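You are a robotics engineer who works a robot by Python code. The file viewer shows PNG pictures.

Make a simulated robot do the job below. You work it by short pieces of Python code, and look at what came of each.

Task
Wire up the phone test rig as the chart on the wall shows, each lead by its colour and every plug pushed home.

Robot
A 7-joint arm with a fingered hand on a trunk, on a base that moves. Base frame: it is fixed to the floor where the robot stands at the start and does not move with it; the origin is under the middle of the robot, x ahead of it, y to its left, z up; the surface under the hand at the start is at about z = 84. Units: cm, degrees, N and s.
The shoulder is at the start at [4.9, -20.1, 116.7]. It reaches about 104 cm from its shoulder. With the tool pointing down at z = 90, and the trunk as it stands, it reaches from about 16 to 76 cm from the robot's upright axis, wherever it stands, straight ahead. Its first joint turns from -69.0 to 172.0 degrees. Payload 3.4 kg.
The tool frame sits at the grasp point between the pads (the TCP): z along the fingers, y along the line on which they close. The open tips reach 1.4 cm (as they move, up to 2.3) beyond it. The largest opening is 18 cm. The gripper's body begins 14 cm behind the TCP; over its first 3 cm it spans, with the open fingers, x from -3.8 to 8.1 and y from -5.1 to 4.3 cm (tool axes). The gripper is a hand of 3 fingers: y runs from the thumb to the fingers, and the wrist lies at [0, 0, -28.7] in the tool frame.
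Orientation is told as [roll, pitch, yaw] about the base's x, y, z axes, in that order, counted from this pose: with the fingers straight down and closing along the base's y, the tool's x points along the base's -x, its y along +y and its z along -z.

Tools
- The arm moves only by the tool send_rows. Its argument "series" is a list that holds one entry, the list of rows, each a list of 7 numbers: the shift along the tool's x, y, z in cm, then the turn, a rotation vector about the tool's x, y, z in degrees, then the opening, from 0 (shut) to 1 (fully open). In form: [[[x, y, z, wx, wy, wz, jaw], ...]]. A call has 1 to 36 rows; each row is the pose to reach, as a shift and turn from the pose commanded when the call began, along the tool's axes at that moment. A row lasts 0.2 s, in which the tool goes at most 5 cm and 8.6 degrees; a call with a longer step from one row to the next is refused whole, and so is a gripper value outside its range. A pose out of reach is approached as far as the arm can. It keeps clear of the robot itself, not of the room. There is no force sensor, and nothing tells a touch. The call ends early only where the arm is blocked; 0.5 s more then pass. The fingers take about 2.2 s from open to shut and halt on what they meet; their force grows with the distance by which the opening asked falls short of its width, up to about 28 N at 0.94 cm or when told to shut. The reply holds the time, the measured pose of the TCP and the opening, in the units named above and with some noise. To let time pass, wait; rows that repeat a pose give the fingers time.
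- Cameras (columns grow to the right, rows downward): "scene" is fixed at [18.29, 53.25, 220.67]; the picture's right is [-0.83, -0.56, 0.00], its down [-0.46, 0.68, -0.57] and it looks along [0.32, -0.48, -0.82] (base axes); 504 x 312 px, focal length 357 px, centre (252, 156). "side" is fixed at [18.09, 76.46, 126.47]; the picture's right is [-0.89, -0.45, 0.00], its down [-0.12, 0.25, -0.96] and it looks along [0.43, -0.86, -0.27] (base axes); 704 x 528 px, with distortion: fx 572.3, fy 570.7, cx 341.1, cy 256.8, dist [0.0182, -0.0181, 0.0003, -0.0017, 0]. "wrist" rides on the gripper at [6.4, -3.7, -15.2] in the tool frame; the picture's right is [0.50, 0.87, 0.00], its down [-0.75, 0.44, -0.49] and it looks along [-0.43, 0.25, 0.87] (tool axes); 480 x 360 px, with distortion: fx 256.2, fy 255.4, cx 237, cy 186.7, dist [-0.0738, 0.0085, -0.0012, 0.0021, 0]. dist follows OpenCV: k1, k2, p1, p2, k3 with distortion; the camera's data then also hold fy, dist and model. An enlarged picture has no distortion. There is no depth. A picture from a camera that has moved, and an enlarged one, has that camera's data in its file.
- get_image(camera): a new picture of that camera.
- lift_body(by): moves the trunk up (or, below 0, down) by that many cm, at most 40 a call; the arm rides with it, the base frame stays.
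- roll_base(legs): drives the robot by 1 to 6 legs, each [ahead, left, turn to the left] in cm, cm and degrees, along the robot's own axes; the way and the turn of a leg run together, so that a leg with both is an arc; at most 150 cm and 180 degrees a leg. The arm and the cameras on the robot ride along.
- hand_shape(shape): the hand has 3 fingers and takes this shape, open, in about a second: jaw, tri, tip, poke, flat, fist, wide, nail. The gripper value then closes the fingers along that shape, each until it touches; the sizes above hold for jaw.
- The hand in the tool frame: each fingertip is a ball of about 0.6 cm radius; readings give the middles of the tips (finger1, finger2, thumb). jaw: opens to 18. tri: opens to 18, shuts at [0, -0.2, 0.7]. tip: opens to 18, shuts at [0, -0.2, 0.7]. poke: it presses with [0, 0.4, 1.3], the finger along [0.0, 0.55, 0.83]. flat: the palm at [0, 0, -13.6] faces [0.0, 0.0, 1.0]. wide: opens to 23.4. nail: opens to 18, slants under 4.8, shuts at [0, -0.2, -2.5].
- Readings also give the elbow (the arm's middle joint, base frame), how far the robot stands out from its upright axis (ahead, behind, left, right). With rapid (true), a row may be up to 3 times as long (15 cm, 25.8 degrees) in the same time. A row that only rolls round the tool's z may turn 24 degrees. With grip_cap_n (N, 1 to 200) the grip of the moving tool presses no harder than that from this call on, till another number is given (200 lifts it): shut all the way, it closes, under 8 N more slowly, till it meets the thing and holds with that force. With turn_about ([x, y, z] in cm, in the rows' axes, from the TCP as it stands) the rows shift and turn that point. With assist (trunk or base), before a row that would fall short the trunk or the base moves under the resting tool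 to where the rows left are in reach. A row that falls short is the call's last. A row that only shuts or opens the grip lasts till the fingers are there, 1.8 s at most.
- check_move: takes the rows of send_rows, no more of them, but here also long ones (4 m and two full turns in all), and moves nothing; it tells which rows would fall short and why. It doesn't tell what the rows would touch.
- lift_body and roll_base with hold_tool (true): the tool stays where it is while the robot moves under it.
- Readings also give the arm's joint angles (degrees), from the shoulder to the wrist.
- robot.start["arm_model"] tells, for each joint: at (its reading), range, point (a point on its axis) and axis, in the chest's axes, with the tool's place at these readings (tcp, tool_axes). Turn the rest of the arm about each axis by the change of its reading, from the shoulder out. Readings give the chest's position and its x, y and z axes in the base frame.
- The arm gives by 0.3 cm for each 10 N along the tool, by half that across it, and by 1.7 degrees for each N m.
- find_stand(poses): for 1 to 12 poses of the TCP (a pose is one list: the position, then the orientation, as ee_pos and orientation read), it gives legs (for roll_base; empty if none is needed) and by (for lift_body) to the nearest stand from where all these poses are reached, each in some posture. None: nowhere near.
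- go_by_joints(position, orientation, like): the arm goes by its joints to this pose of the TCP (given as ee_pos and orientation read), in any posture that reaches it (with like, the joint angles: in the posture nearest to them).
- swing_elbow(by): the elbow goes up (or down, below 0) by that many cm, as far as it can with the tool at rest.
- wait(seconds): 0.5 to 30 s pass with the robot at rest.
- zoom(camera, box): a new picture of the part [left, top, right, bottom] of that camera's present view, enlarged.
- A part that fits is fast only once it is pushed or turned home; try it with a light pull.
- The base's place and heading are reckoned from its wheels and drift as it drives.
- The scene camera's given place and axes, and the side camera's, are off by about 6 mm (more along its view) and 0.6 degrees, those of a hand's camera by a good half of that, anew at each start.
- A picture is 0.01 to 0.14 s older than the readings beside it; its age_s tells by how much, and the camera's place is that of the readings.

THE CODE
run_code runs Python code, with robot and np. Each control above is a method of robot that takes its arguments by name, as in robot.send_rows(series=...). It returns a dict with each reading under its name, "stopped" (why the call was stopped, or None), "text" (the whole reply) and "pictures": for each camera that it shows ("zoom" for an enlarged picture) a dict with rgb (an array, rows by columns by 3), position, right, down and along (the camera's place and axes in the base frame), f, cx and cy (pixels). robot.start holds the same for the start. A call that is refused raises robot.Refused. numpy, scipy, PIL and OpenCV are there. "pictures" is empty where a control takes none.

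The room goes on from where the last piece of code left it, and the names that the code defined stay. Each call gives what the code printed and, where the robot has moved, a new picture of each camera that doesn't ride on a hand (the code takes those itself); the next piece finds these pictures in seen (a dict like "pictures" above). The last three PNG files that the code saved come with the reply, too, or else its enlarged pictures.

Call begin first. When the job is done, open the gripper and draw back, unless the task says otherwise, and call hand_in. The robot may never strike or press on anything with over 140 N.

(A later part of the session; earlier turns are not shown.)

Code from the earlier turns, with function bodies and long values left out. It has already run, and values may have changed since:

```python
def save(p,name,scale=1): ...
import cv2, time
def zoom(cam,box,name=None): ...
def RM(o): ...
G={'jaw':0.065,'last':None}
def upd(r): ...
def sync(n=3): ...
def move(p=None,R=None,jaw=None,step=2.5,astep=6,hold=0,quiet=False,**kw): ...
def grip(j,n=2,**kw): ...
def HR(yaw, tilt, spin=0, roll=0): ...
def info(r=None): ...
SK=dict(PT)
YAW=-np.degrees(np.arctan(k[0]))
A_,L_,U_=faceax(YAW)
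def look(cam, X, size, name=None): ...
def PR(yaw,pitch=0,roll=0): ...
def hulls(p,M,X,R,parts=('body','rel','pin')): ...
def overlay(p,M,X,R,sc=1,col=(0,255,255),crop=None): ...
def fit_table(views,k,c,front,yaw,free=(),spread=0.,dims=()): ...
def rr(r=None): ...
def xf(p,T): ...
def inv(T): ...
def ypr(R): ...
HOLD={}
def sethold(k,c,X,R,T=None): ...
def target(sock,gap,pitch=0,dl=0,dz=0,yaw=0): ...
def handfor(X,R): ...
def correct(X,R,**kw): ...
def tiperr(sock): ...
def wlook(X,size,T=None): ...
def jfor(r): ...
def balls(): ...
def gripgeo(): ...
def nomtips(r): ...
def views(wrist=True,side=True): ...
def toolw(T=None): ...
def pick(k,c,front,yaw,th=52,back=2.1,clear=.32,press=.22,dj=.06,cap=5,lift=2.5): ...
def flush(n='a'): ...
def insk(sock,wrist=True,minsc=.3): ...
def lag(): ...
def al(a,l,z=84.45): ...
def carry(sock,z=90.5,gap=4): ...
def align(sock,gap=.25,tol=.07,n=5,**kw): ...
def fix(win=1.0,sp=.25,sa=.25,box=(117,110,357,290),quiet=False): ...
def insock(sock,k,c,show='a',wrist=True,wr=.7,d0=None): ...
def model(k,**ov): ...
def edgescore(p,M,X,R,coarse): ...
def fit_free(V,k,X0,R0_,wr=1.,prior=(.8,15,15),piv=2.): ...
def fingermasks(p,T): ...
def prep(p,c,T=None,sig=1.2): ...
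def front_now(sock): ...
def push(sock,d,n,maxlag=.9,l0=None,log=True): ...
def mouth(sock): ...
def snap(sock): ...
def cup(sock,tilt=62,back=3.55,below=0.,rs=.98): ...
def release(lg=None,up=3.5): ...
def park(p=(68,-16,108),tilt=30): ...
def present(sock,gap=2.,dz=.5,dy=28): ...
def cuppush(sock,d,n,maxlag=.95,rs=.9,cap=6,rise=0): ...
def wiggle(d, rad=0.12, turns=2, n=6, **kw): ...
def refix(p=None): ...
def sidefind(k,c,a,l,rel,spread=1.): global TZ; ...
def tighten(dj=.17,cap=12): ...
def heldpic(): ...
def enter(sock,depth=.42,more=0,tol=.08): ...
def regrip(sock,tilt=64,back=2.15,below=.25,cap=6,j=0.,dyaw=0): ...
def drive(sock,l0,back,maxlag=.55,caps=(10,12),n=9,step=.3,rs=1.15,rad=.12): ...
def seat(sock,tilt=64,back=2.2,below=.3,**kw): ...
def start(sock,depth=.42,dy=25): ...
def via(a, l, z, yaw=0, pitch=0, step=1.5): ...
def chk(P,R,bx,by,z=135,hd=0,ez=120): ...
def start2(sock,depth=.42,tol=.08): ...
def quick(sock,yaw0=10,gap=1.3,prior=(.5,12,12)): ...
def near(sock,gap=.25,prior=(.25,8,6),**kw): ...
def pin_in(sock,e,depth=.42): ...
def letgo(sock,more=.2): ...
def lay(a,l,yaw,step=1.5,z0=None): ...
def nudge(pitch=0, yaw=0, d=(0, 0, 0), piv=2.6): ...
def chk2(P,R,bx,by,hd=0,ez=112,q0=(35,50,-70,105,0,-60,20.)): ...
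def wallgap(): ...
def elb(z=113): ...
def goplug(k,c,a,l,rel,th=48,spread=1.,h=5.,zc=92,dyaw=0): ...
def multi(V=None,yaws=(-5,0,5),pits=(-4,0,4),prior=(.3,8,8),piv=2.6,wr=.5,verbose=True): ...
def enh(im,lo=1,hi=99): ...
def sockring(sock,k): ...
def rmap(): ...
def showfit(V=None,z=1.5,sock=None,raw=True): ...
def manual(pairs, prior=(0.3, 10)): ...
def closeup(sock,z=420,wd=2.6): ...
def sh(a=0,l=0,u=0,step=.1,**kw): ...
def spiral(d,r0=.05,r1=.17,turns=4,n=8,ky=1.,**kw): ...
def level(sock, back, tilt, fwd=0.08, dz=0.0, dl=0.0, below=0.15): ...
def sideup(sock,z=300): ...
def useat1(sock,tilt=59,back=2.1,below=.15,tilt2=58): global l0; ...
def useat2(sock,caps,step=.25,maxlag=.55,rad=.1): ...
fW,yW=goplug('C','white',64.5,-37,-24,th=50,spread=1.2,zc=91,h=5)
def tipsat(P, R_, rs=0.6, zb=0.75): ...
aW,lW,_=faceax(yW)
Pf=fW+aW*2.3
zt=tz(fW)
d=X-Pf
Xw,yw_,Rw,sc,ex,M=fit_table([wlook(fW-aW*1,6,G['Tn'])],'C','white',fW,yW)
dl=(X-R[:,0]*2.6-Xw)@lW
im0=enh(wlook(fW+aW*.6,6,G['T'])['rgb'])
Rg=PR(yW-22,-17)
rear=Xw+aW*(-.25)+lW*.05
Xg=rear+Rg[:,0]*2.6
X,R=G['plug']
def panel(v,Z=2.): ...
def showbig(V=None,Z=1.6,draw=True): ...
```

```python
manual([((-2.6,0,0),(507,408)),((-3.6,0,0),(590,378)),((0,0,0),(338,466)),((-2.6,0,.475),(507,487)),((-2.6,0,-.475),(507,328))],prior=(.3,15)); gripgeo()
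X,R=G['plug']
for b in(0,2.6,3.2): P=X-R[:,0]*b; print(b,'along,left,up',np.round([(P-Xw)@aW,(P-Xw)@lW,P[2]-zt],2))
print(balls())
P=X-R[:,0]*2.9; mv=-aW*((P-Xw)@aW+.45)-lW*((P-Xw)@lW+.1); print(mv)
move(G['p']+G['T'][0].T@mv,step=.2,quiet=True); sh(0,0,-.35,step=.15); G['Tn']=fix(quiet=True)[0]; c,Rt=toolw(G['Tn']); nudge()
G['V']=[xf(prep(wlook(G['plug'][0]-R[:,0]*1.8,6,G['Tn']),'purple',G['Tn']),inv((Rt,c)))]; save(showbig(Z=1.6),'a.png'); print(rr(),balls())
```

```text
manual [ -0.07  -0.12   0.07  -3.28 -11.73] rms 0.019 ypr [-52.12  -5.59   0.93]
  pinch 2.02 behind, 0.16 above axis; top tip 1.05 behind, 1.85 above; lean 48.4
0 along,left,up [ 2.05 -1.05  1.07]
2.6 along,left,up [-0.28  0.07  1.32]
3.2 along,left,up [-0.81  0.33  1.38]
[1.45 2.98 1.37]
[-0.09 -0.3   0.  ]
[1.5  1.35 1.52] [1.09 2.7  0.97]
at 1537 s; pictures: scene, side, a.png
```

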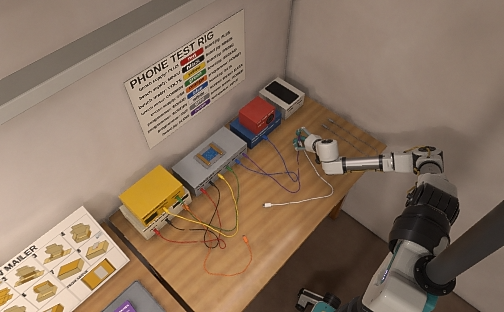

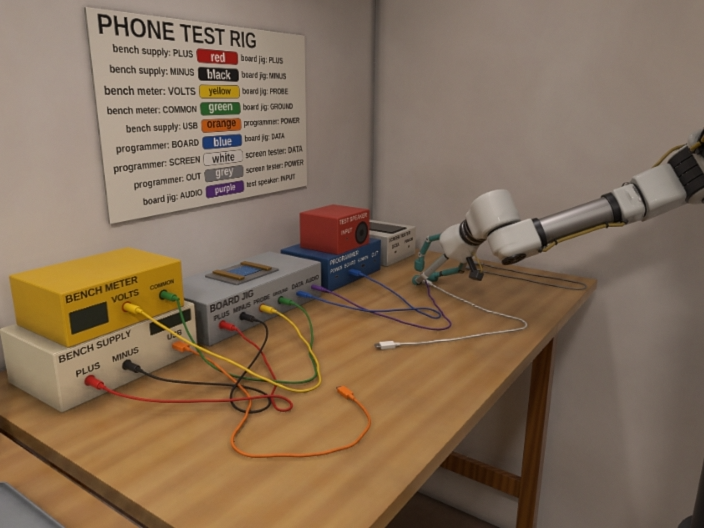

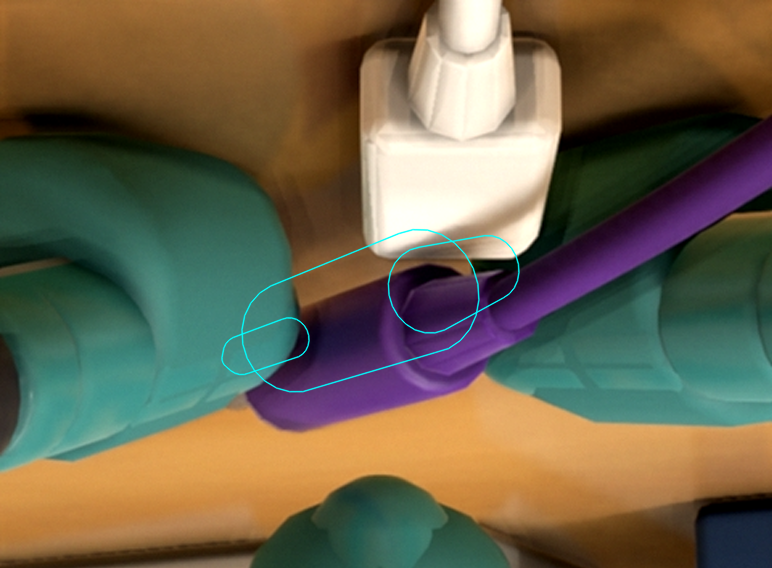

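```python
sh(0,0,-.17,step=.15); print(balls()); grip(jfor(1.05),3,grip_cap_n=3); print(rr()); sh(0,0,1.5,step=.5); print(rr())
t=np.array(G['last']['fingertips']); m=(nomtips(1.1)[0]+nomtips(1.1)[2])/2; c,Rt=toolw(fix(quiet=True)[0]); Rn=Rt.T@PR(yW-5,-4); HOLD.update(R=Rn,X=m+Rn[:,0]*1.9+Rn[:,2]*.2)
G['V']=views(); save(showfit(),'a.png')
```

```text
[0.96 2.62 0.89]
[1.03 0.93 0.98]
[1.03 0.93 0.98]
at 1540 s; pictures: scene, side, a.png
```

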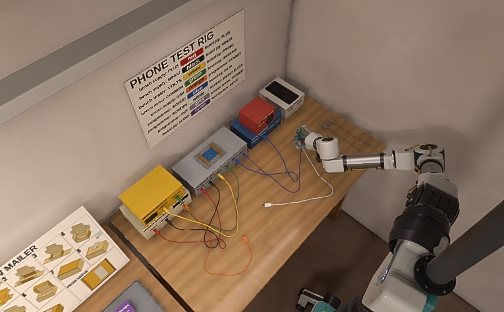

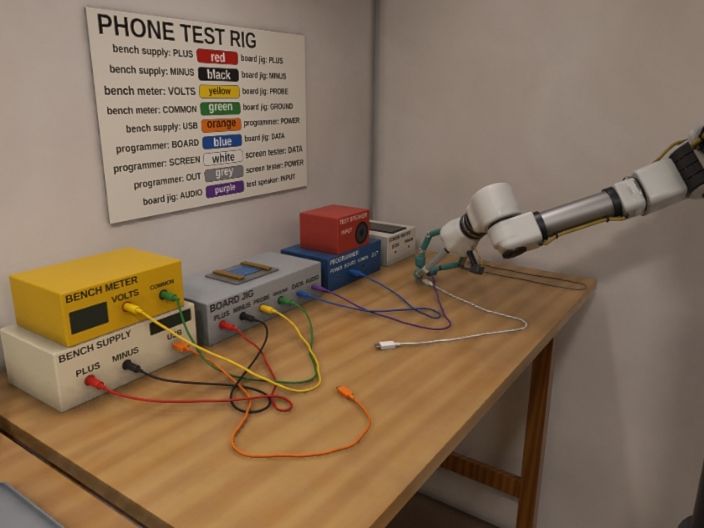

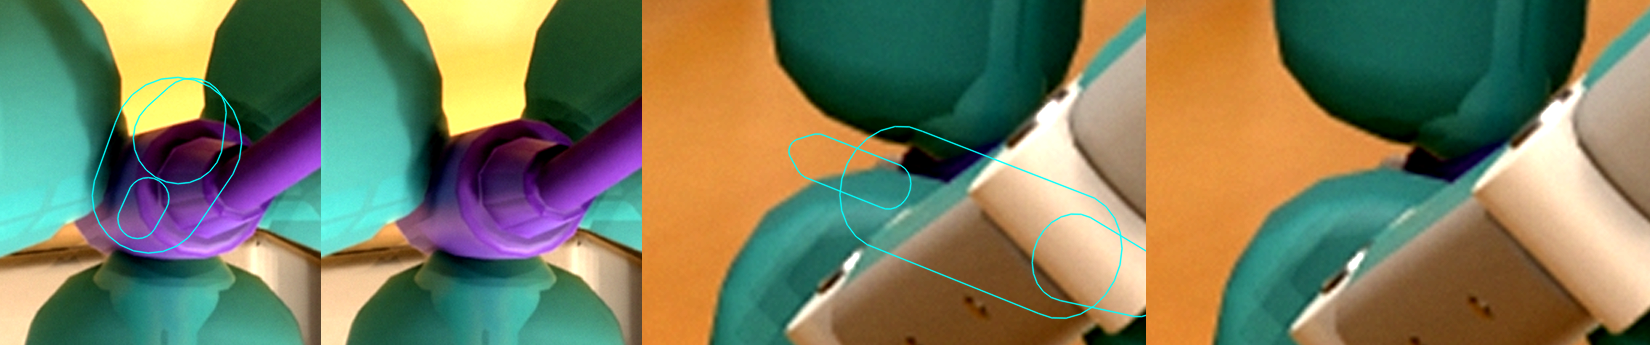

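```python
manual([((-2.6,0,0),(203,187)),((-3.6,0,0),(240,187)),((0,0,0),(130,200)),((-2.6,0,.475),(203,254)),((-2.6,0,-.475),(203,120))],prior=(.2,15)); gripgeo()
nudge(yaw=8,piv=1.9); print(ypr(G['plug'][1])-[YAW,0,0])
via(69,-31,89.5,yaw=-12,step=2); G['wide']=False; move(*handfor(*target('kINPUT',1.0,dz=.05,dl=.08)),step=2,astep=6,quiet=True)
G['V']=views(); tiperr('kINPUT'); save(showfit(sock='kINPUT'),'a.png'); info()
```

```text
manual [-0.01  0.11  0.28  7.65 -7.8 ] rms 0.017 ypr [-39.32 -11.58  -1.08]
  pinch 1.79 behind, -0.37 above axis; top tip 1.23 behind, 0.89 above; lean 59.3
[-31.15 -11.62   0.56]
via 69 -31 89.5 [0.92 0.93 0.98]
  tip depth,left,up [-0.81  0.22  0.06] r [1.02 0.95 0.98]
[12.7, 63.9, -39.2, 98.1, -5.8, -27.9, 17.0] el [10.03, -43.16, 116.92] out [69.9, 27.0, 26.4, 62.5] base [1.2, 10.51, 0.5] ch [1.46, 9.78, 134.7]
at 1543 s; pictures: scene, side, a.png
```

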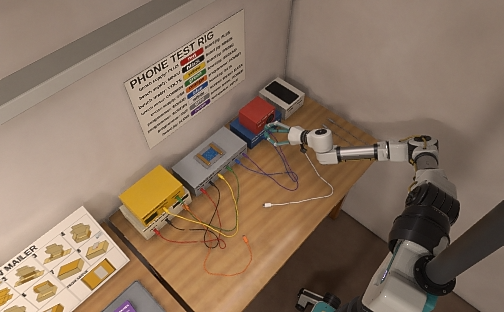

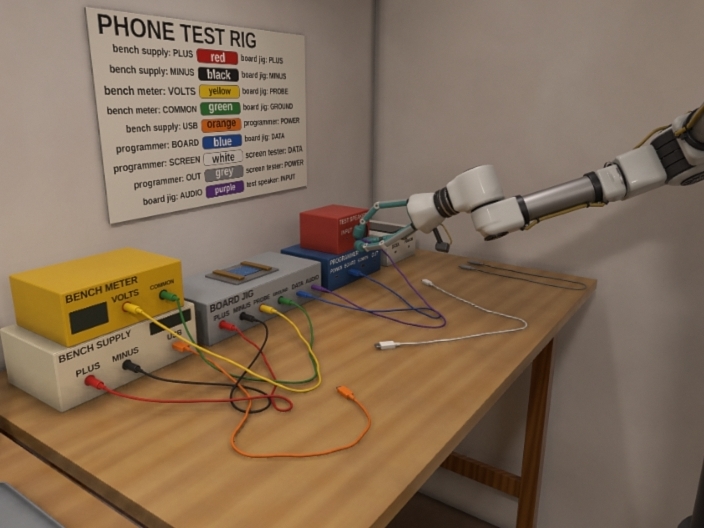

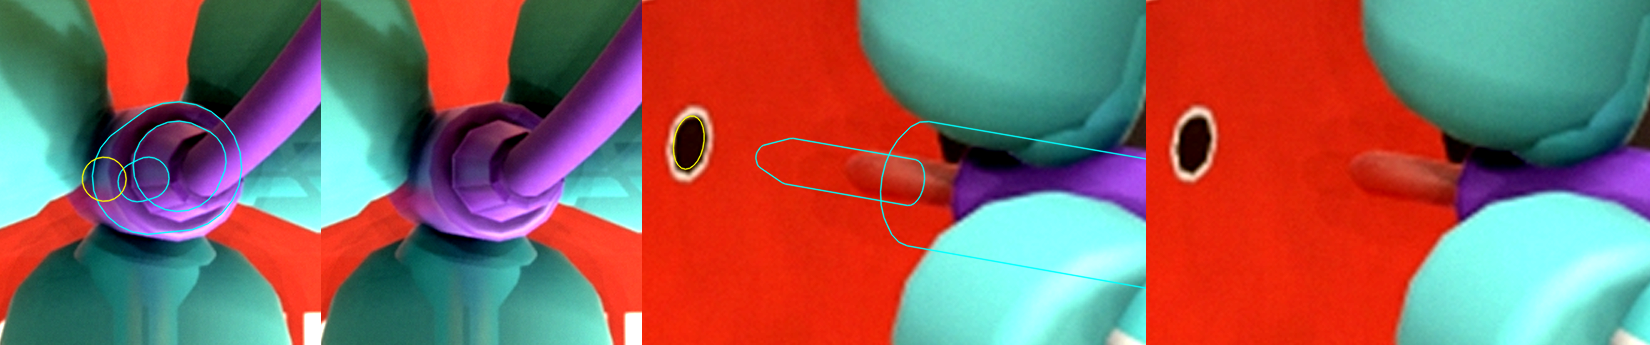

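```python
manual([((-2.6,0,0),(176,171)),((-3.6,0,0),(205,170)),((0,0,0),(122,178)),((1.39,0,0),(845,168)),((0,0,0),(988,187))],prior=(.5,15)); gripgeo(); tiperr('kINPUT'); im1=showfit(sock='kINPUT',z=1.1)
correct(*target('kINPUT',.25,dl=.06,dz=.02),astep=4); G['V']=views(); e=tiperr('kINPUT'); G['log']=[im1]; im2=showfit(sock='kINPUT'); save(im2,'a.png')
```

```text
manual [-0.52 -0.1   0.05  1.54 -4.51] rms 0.017 ypr [-4.34 -1.62  1.81]
  pinch 1.33 behind, -0.45 above axis; top tip 0.70 behind, 0.89 above; lean 61.9
  tip depth,left,up [-1.35 -0.14  0.  ] r [1.02 0.95 0.98]
  tip depth,left,up [-0.21 -0.01 -0.07] r [1.02 0.95 0.98]
at 1544 s; pictures: scene, side, a.png
```

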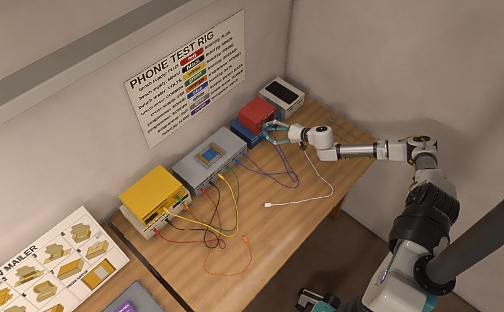

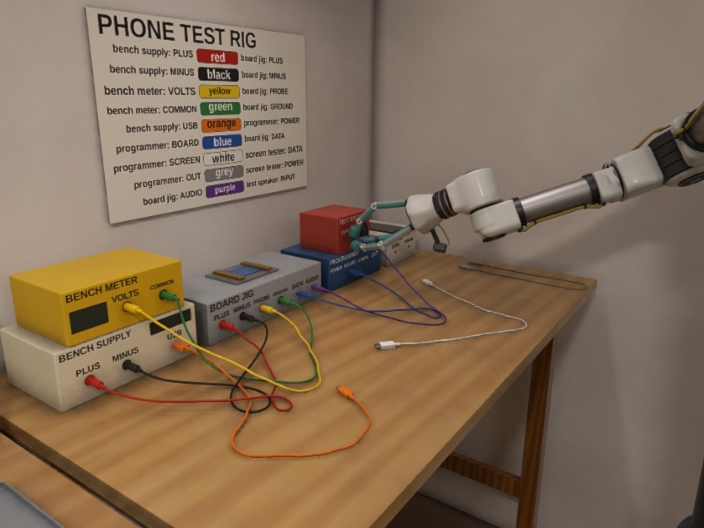

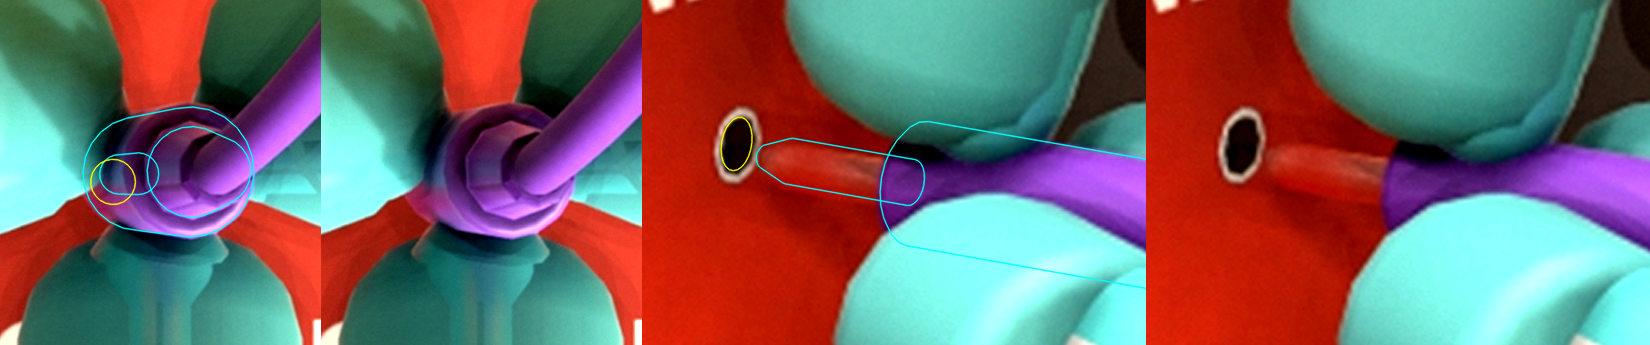

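```python
l0=lag(); sh(.1,.07,.09); spiral(.55,r0=.03,r1=.09,turns=2); G['V']=views(); e=tiperr('kINPUT'); print(lag()-l0); save(showfit(sock='kINPUT'),'a.png')
```

```text
tip depth,left,up [0.37 0.18 0.12] r [0.96 0.95 0.98]
[-0.07  0.12  0.1 ]
at 1549 s; pictures: scene, side, a.png
```

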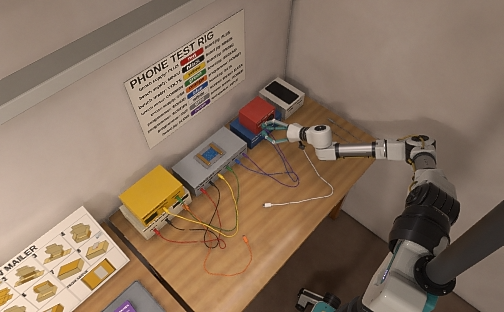

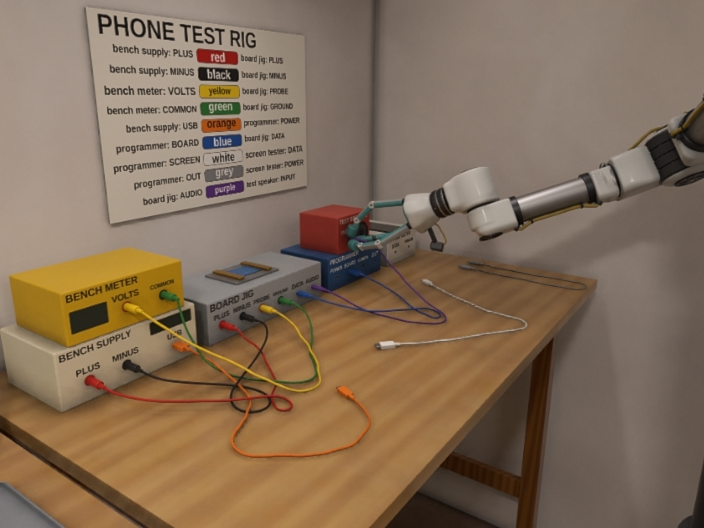

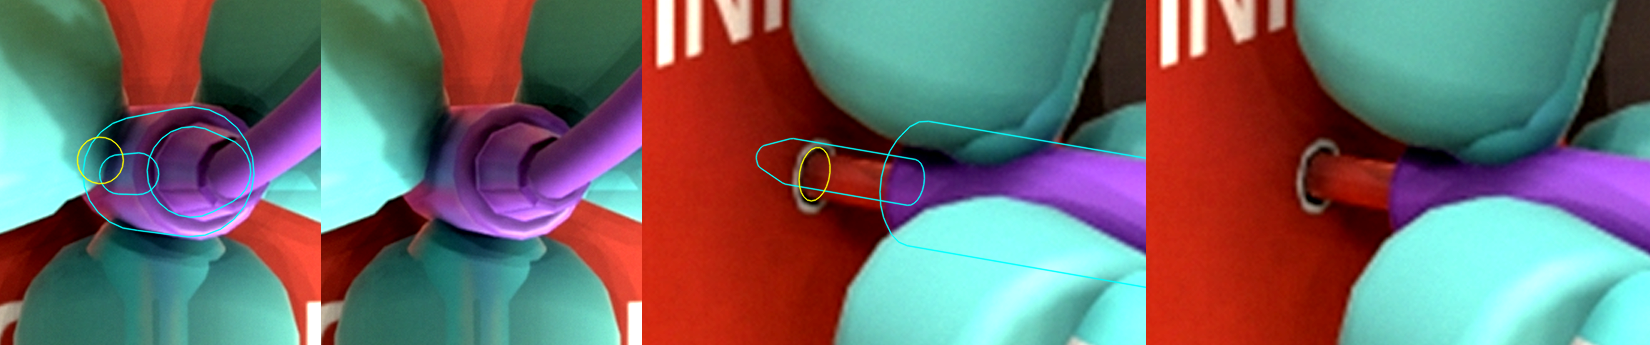

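```python
sh(.05,-.15,-.1); G['log']=[]; g=letgo('kINPUT',more=.15); flush()
```

```text
[-0.78 -0.02  0.02] [0.98 0.95 0.98]
kINPUT gap 0.96 (depth 0.43) yaw -1.4 pitch 4.3 roll -0.0 off [ 0.03 -0.01] [0.83, 0.39] [0.83, 1.08]
at 1552 s; pictures: scene, side, a.png
```

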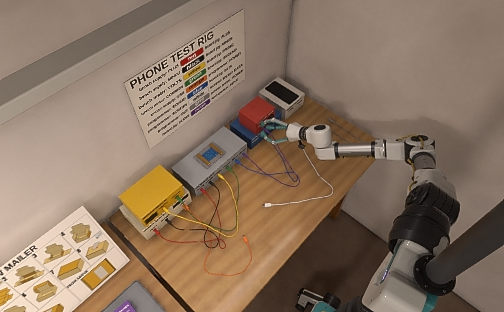

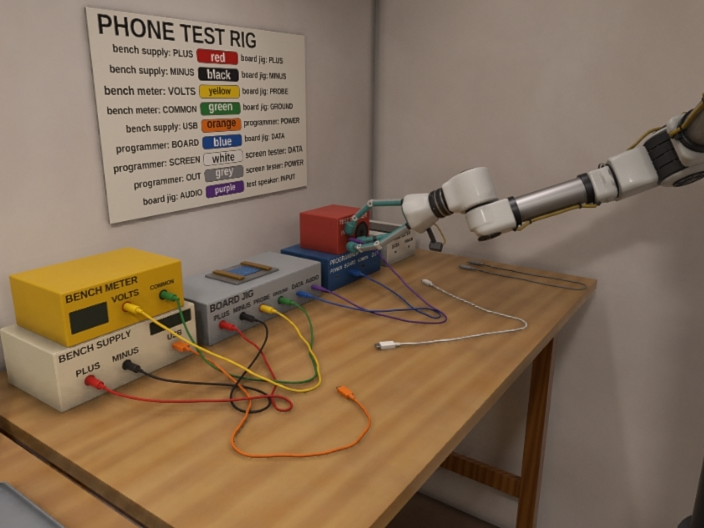

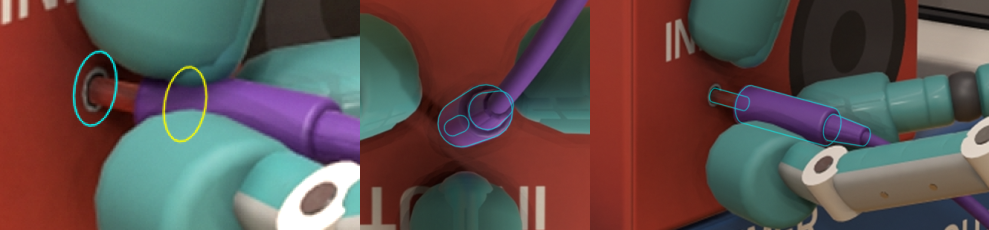

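```python
g=seat('kINPUT',tilt=65,below=.3,maxlag=.5); print(g); info()
```

```text
regrip (array([ 0.03,  0.06, -0.01]), 1) [1.09 0.79 0.96]
  gap 0.55 lag [-0.1   0.02  0.02] lz [ 0.01 -0.26] [0.93 0.67 0.9 ]
  gap 0.35 lag [-0.19  0.01  0.05] lz [-0.   -0.23] [1.08 0.62 0.9 ]
  gap 0.18 lag [-0.33 -0.01  0.03] lz [-0.01 -0.25] [0.88 0.64 0.9 ]
  gap -0.19 lag [-0.26  0.01  0.03] lz [ 0.   -0.25] [0.88 0.64 0.9 ]
  gap -0.30 lag [-0.45  0.07  0.03] lz [ 0.06 -0.25] [1.04 0.64 0.9 ]
  gap -0.39 lag [-0.65  0.07  0.07] lz [ 0.06 -0.21] [1.04 0.64 0.9 ]
fix n 4 res 0.005 shift [-0.54 -0.03 -0.09] rot [-0.02 -0.   -0.4 ]
kINPUT gap 0.04 (depth 1.35) yaw -0.8 pitch 0.3 roll -0.0 off [0.05 0.04] [0.82, 0.81] [0.94, 1.12]
0.041664984650728654
[7.5, 65.8, -33.0, 107.0, -9.1, -37.6, 20.9] el [8.74, -44.03, 117.44] out [68.7, 27.0, 26.4, 63.4] base [1.19, 10.51, 0.5] ch [1.43, 9.72, 134.56]
at 1578 s; pictures: scene, side, a.png
```

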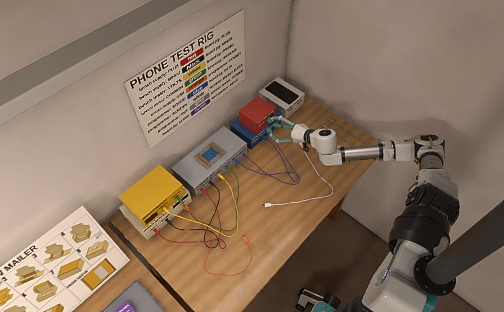

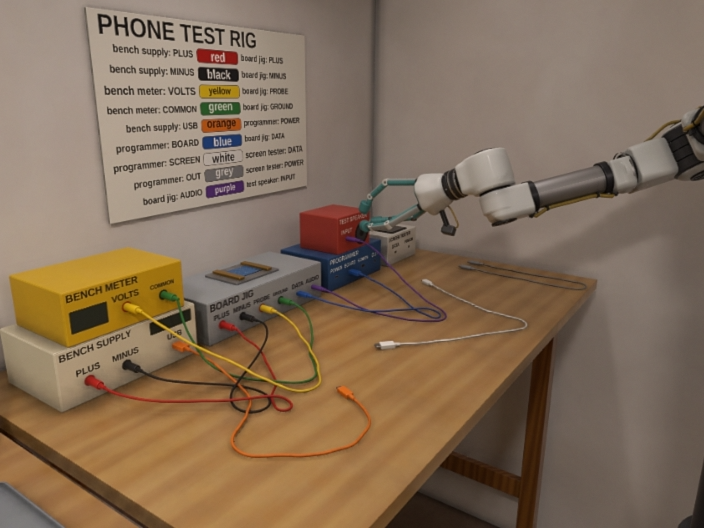

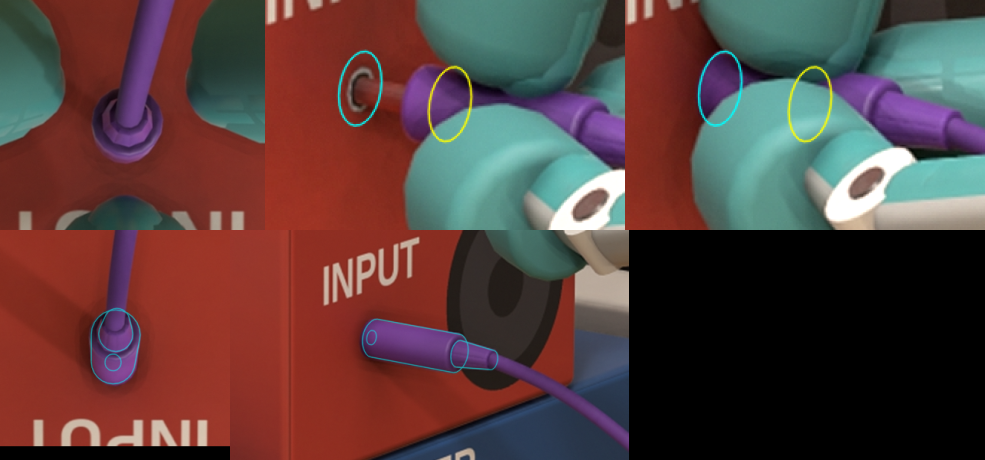

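```python
sh(-5,0,2,step=2); move(al(58,-20,104),HR(YAW,45,-30),step=3,quiet=True)
z1=zoom('scene',[250,0,504,312]); z2=zoom('side',[340,0,704,400])
save(np.hstack([cv2.resize(enh(z1['rgb']),None,fx=600/z1['rgb'].shape[0],fy=600/z1['rgb'].shape[0]),cv2.resize(enh(z2['rgb']),None,fx=600/z2['rgb'].shape[0],fy=600/z2['rgb'].shape[0])]),'a.png'); print(z1['rgb'].shape,z2['rgb'].shape); info()
```

```text
(312, 504, 3) (525, 704, 3)
[1.4, 85.4, -28.6, 137.2, 19.9, -59.1, 19.2] el [6.58, -47.89, 130.06] out [55.7, 27.0, 26.4, 66.6] base [1.19, 10.5, 0.5] ch [1.38, 9.67, 134.62]
at 1582 s; pictures: scene, side, a.png
```

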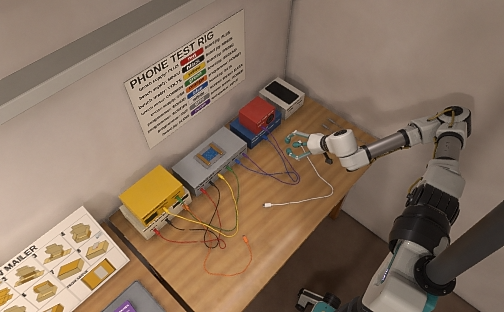

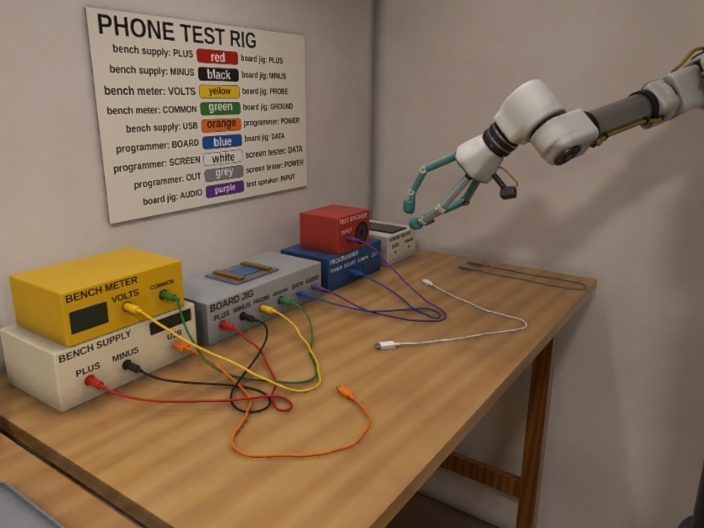

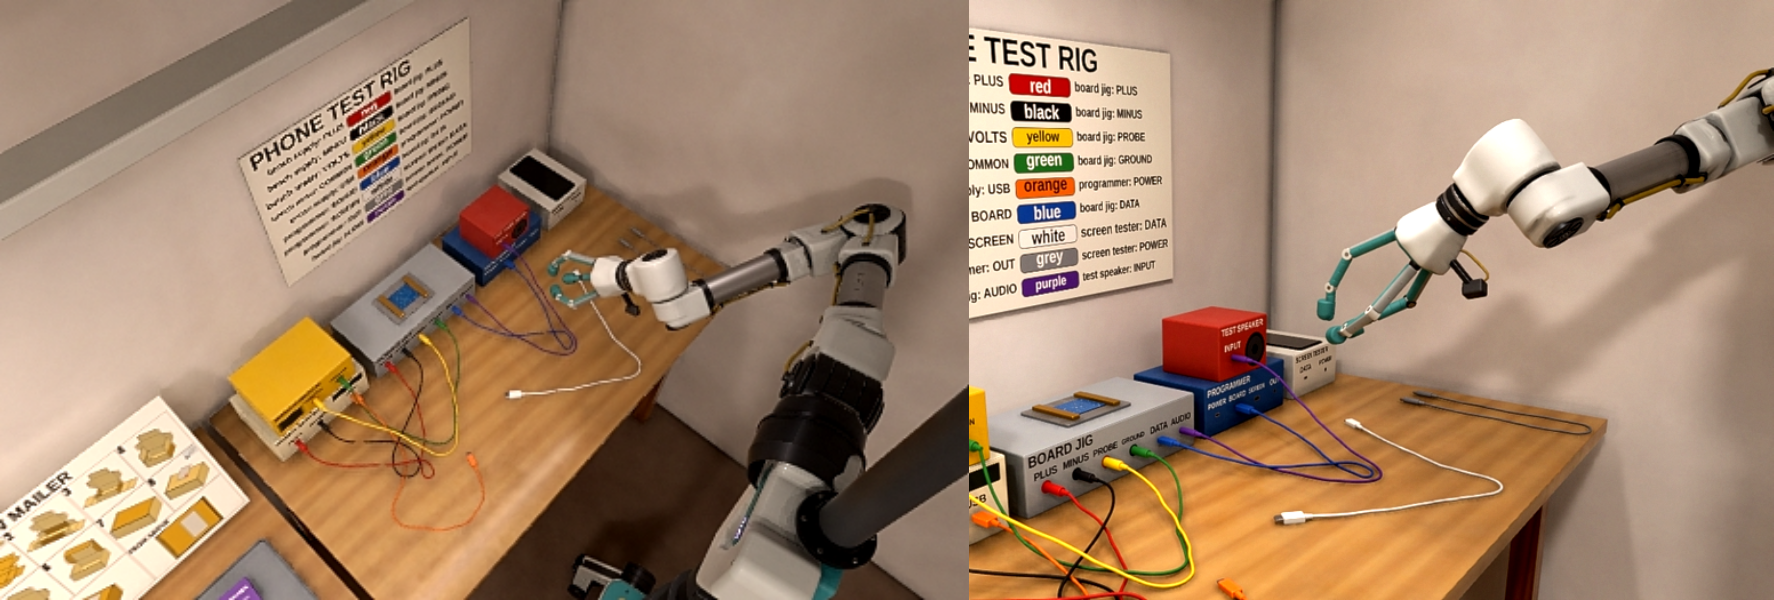

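```python
sc=robot.start['pictures']['scene']; sd=robot.start['pictures']['side']
def rayc(p,u,v): d=np.array(p['along'])+np.array(p['right'])*(u-p['cx'])/p['f']+np.array(p['down'])*(v-p['cy'])/p['f']; return np.array(p['position']),d
for u,v in((340.6,208),(385.9,240.2)):
    o,d=rayc(sc,u,v); P=o-d*o[2]/d[2]; print('floor line a,l',P@A_,P@L_)
o2,d2=rayc(sd,375,100)
for u,v in((292,5),(285.5,72)):
    o,d=rayc(sc,u,v); t=np.linalg.solve(np.c_[d[:2],-d2[:2]],(o2-o)[:2]); P=o+d*t[0]; print('corner a,l,z',P@A_,P@L_,P[2])
elb(112); save(np.zeros((8,8,3),'u1'),'a.png')
```

```text
floor line a,l 40.48567872470259 -67.49063088748504
floor line a,l 5.649794731520453 -68.08097172763487
corner a,l,z 94.74612858859068 -62.81444184376676 130.33608426742683
corner a,l,z 95.58806787978082 -64.16060416210688 90.53020544549523
[-7.1, 55.3, -4.7, 137.5, 22.5, -76.7, -10.7] el [4.07, -41.18, 112.31] out [55.8, 27.0, 26.4, 60.9] base [1.19, 10.51, 0.5] ch [1.43, 9.81, 134.66]
at 1583 s; pictures: scene, side, a.png
```

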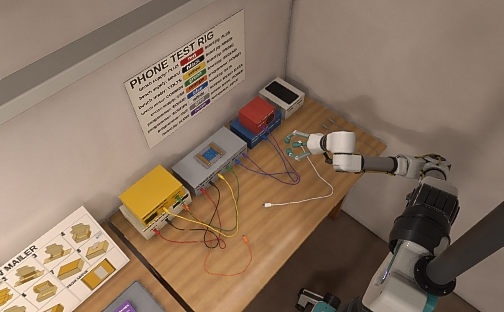

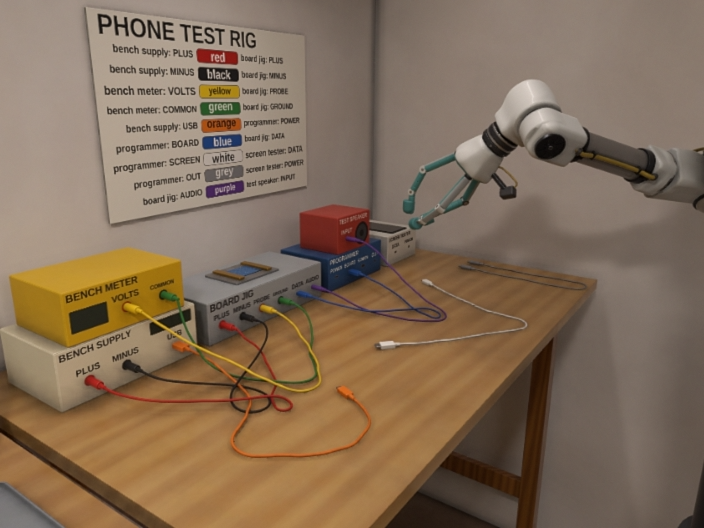

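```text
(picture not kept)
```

```python
TZ=83.87
for b in((1.5,10,0),(3,2,0),(3,-4,0)):
  for ez in(102,110):
    out=[]
    for s in('pOUT','tDATA','tPOWER'):
        for t in(50,62):
            q,e,el=chk2(SK[s]-A_*3,HR(YAW,t,-30),*b,ez=ez,q0=(10,40,-10,80,20,-45,-20.)); out.append('%s%d j2 %d j5 %d j6 %d e%.1f wg %.0f'%(s[:2],t,q[1],q[4],q[5],e,el@L_+63.3-9.5))
    print(b,ez,' | '.join(out))
```

```text
(1.5, 10, 0) 102 pO50 j2 25 j5 28 j6 -53 e0.0 wg 30 | pO62 j2 30 j5 32 j6 -31 e0.0 wg 27 | tD50 j2 25 j5 33 j6 -57 e0.1 wg 30 | tD62 j2 23 j5 45 j6 -47 e0.0 wg 31 | tP50 j2 33 j5 41 j6 -53 e0.4 wg 25 | tP62 j2 31 j5 54 j6 -46 e0.3 wg 26
(1.5, 10, 0) 110 pO50 j2 49 j5 33 j6 -35 e0.0 wg 18 | pO62 j2 51 j5 1 j6 -13 e0.0 wg 17 | tD50 j2 47 j5 51 j6 -37 e0.0 wg 18 | tD62 j2 49 j5 55 j6 -17 e0.0 wg 18 | tP50 j2 40 j5 52 j6 -48 e0.0 wg 22 | tP62 j2 45 j5 77 j6 -30 e0.0 wg 19
(3, 2, 0) 102 pO50 j2 30 j5 20 j6 -49 e0.0 wg 19 | pO62 j2 32 j5 9 j6 -28 e0.0 wg 17 | tD50 j2 27 j5 32 j6 -53 e0.0 wg 20 | tD62 j2 30 j5 36 j6 -32 e0.0 wg 18 | tP50 j2 23 j5 32 j6 -60 e0.0 wg 23 | tP62 j2 27 j5 48 j6 -41 e0.0 wg 20
(3, 2, 0) 110 pO50 j2 51 j5 18 j6 -38 e0.0 wg 9 | pO62 j2 52 j5 -18 j6 -21 e0.0 wg 9 | tD50 j2 50 j5 35 j6 -35 e0.0 wg 9 | tD62 j2 51 j5 7 j6 -12 e0.0 wg 9 | tP50 j2 49 j5 49 j6 -36 e0.0 wg 9 | tP62 j2 50 j5 47 j6 -15 e0.0 wg 9
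(3, -4, 0) 102 pO50 j2 31 j5 12 j6 -50 e0.0 wg 13 | pO62 j2 33 j5 -5 j6 -31 e0.0 wg 11 | tD50 j2 30 j5 25 j6 -50 e0.0 wg 13 | tD62 j2 32 j5 20 j6 -29 e0.0 wg 11 | tP50 j2 28 j5 33 j6 -53 e0.0 wg 14 | tP62 j2 30 j5 39 j6 -32 e0.0 wg 11
(3, -4, 0) 110 pO50 j2 51 j5 9 j6 -42 e0.0 wg 4 | pO62 j2 52 j5 -23 j6 -29 e0.0 wg 3 | tD50 j2 51 j5 24 j6 -36 e0.0 wg 3 | tD62 j2 52 j5 -12 j6 -17 e0.0 wg 2 | tP50 j2 50 j5 37 j6 -35 e0.0 wg 3 | tP62 j2 51 j5 11 j6 -12 e0.0 wg 2
at 1583 s; pictures: none, as the robot has not moved
```

```python
move(al(60,-10,100),HR(YAW,46,-30),step=3,quiet=True); elb(104)
r=upd(robot.roll_base(legs=[[2,-7.3,0]])); sync(); move(G['p']+[0,0,.5],quiet=True); sync(); info(); refix(); T,p=fix(box=(60,90,420,360)); save(p,'a.png')
```

```text
[7.3, 44.3, -26.1, 132.9, 7.9, -82.4, -6.9] el [12.01, -42.39, 106.82] out [59.0, 28.8, 27.1, 54.2] base [3.41, 3.4, 0.6] ch [3.41, 3.37, 134.77]
refix 36 0.004 [-0.46  0.83  0.01] [-0.16  0.08 -0.41]
offset here [-0.46  0.   -0.1 ] yaw -0.4 cmd-read [-0.06  0.02  0.04]
fix n 37 res 0.003 shift [-0.49  0.04 -0.1 ] rot [ 0.    0.04 -0.38]
at 1597 s; pictures: scene, side, a.png
```

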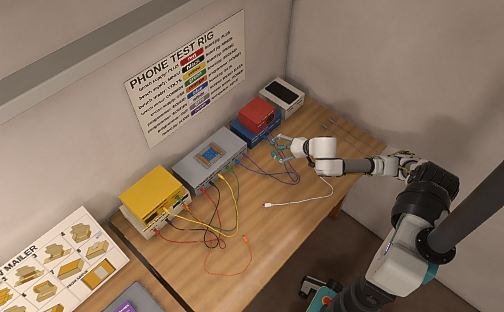

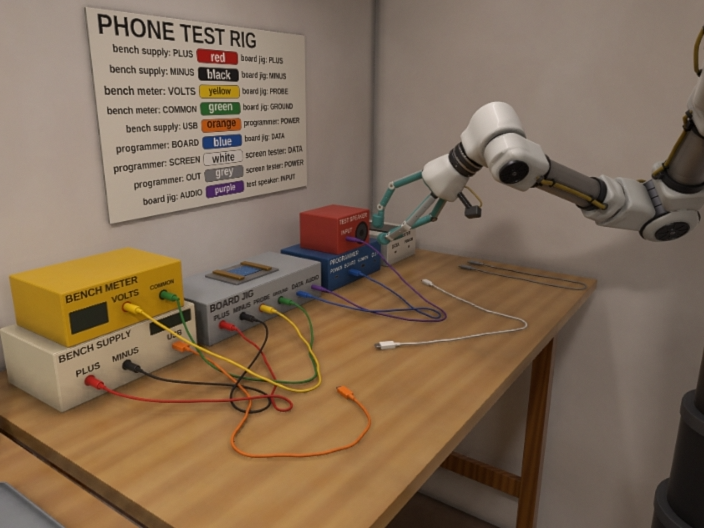

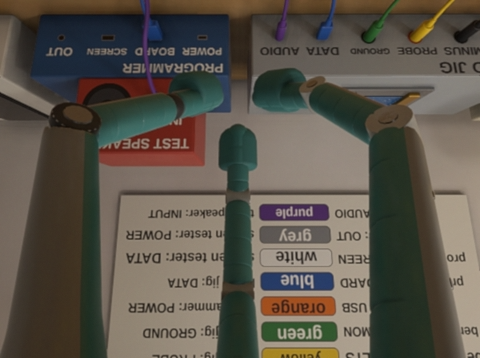

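```python
def wristgap():
    r=G['last']; w=np.array(r['ee_pos'])-RM(r['orientation'])[:,2]*28.7; so=r['stands out']; so=list(so.values()) if isinstance(so,dict) else so
    ymin=r['robot x, y, heading'][1]-so[3]; return 'wrist l %.1f, most right y %.1f (wall at wrist %.1f), elbow gap %.1f'%(w@L_,ymin,(-63.3-w[0]*L_[0])/L_[1],wallgap())
move(al(60,-42,96),HR(YAW-6,50,-30),step=2.5,quiet=True); info(); print(wristgap())
f,y=goplug('bar','grey',62.3,-53,-1.1,th=52,spread=.8,zc=92,h=5,dyaw=-5); print(wristgap())
```

```text
[-34.7, 52.6, 15.8, 123.4, 17.4, -48.0, -13.6] el [-4.62, -47.93, 113.98] out [51.7, 28.7, 27.1, 60.1] base [2.94, 3.28, 0.6] ch [3.34, 2.67, 134.57]
wrist l -40.0, most right y -56.8 (wall at wrist -68.8), elbow gap 6.4
side: a,l 62.3 -53.1 rel yaw -1.6 score 1.19
[-37.2, 54.1, 18.5, 105.7, 25.5, -29.2, -22.1] el [-5.08, -48.56, 115.23] out [50.9, 28.6, 27.1, 69.9] base [2.94, 3.29, 0.6] ch [3.28, 2.43, 134.75]
wall gap 5.7
plug [ 53.56 -61.33  84.39] (a,l 62.1 -52.7) yaw -10.5 score 0.98 {}
wrist l -50.7, most right y -66.6 (wall at wrist -68.6), elbow gap 5.7
at 1602 s; pictures: scene, side, a.png
```

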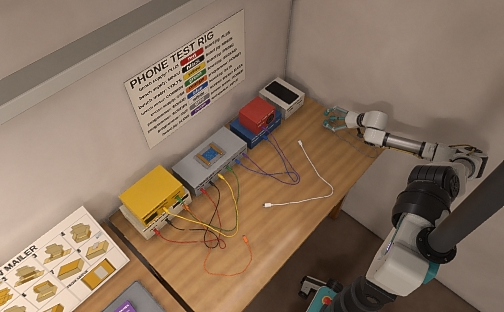

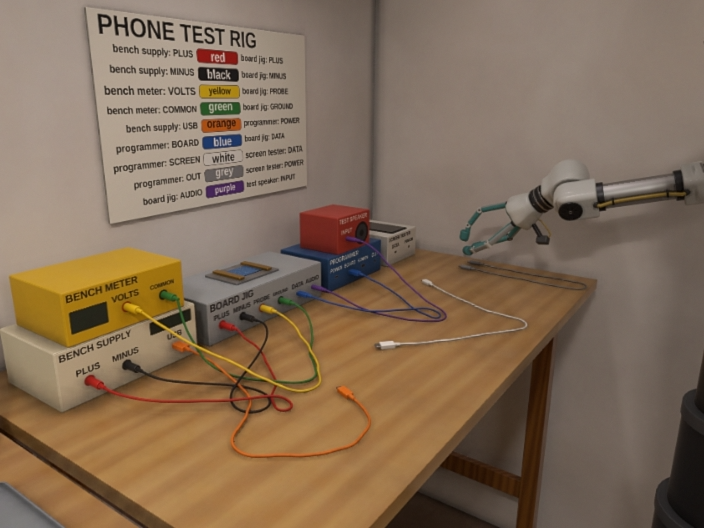

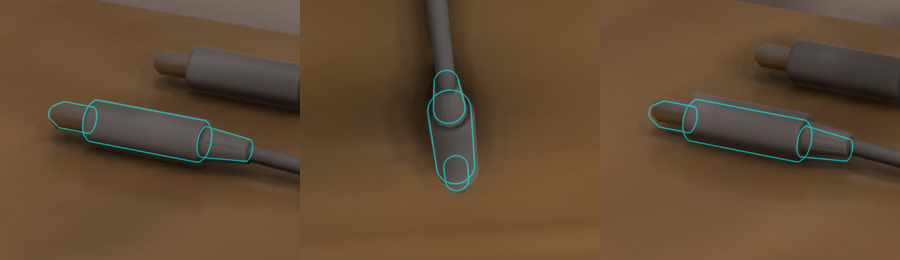

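```python
pick('bar','grey',f,y,th=52,back=1.95,press=.3,dj=.07,cap=2.5,lift=.8); t0=G['last']['clock']; ims=G['pics'][-2:]; print(wristgap())
via(70,-45,85.6,yaw=12,step=2.2); G['wide']=False; move(*handfor(*target('pOUT',.6,dz=.04,dl=.07)),step=2,astep=6,quiet=True)
G['V']=views(); tiperr('pOUT'); save(showfit(sock='pOUT'),'a.png'); print(G['last']['clock']-t0); info()
```

```text
centre 0.36 axial 0.06 yaw 0.2 sc 0.98; ez -0.03 down [-0.03 -0.2   0.28] [0.52 2.54 0.63] [1.66 1.73 1.52]
closed [1.09 0.66 0.97] lifted [1.09 0.66 1.09]
wrist l -52.0, most right y -66.5 (wall at wrist -68.5), elbow gap 5.7
via 70 -45 85.6 [1.04 0.66 1.09]
pnp: few 3
  tip depth,left,up [-0.65  0.06  0.13] r [1.04 0.59 1.09]
4.5
[3.1, 49.1, -15.6, 96.7, 19.4, -41.4, -22.0] el [10.17, -44.94, 108.56] out [66.6, 28.6, 27.1, 57.4] base [2.95, 3.29, 0.6] ch [3.48, 2.73, 134.64]
at 1614 s; pictures: scene, side, a.png
```

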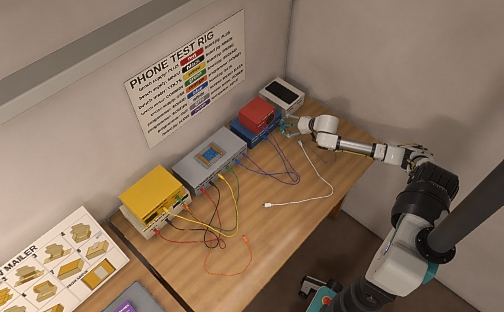

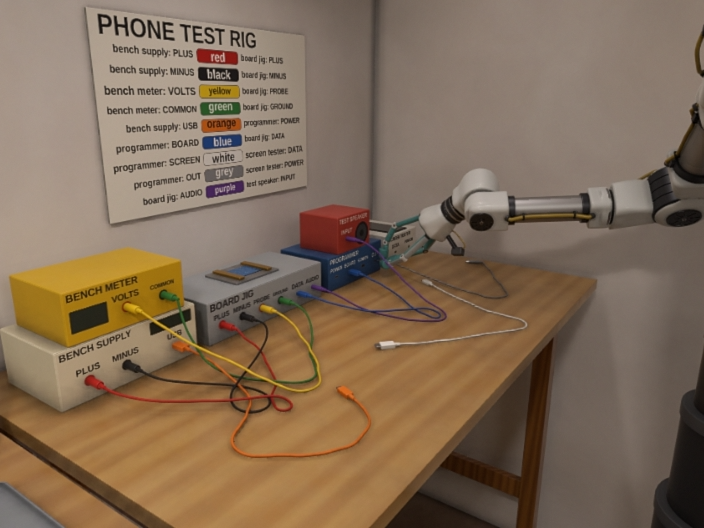

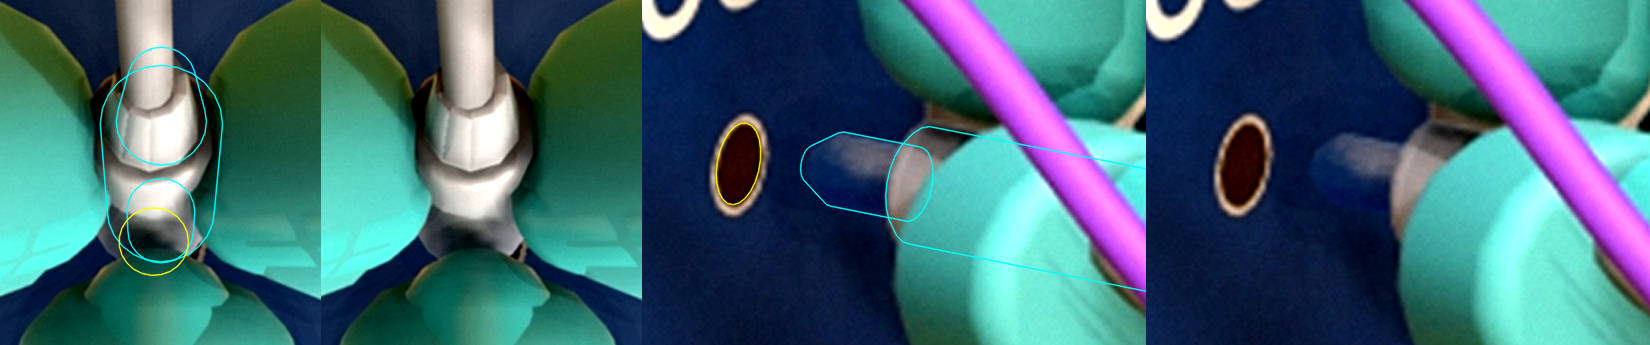

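```python
nudge(d=(-.04,-.08,0))
print(tiperr('pOUT'))
sh(.5,.09,-.08)
spiral(.5,r0=.03,r1=.09,turns=2)
G['V']=views()
showfit(sock='pOUT')
print(tiperr('pOUT'))
import inspect
```

```text
tip depth,left,up [-0.69 -0.02  0.13] r [1.04 0.59 1.09]
[-0.69 -0.02  0.13]
  tip depth,left,up [ 0.41 -0.19 -0.  ] r [1.04 1.02 0.97]
[ 0.41 -0.19 -0.  ]
at 1620 s; pictures: scene, side, 2827_zoom.png, 2828_zoom.png, 2829_zoom.png
```

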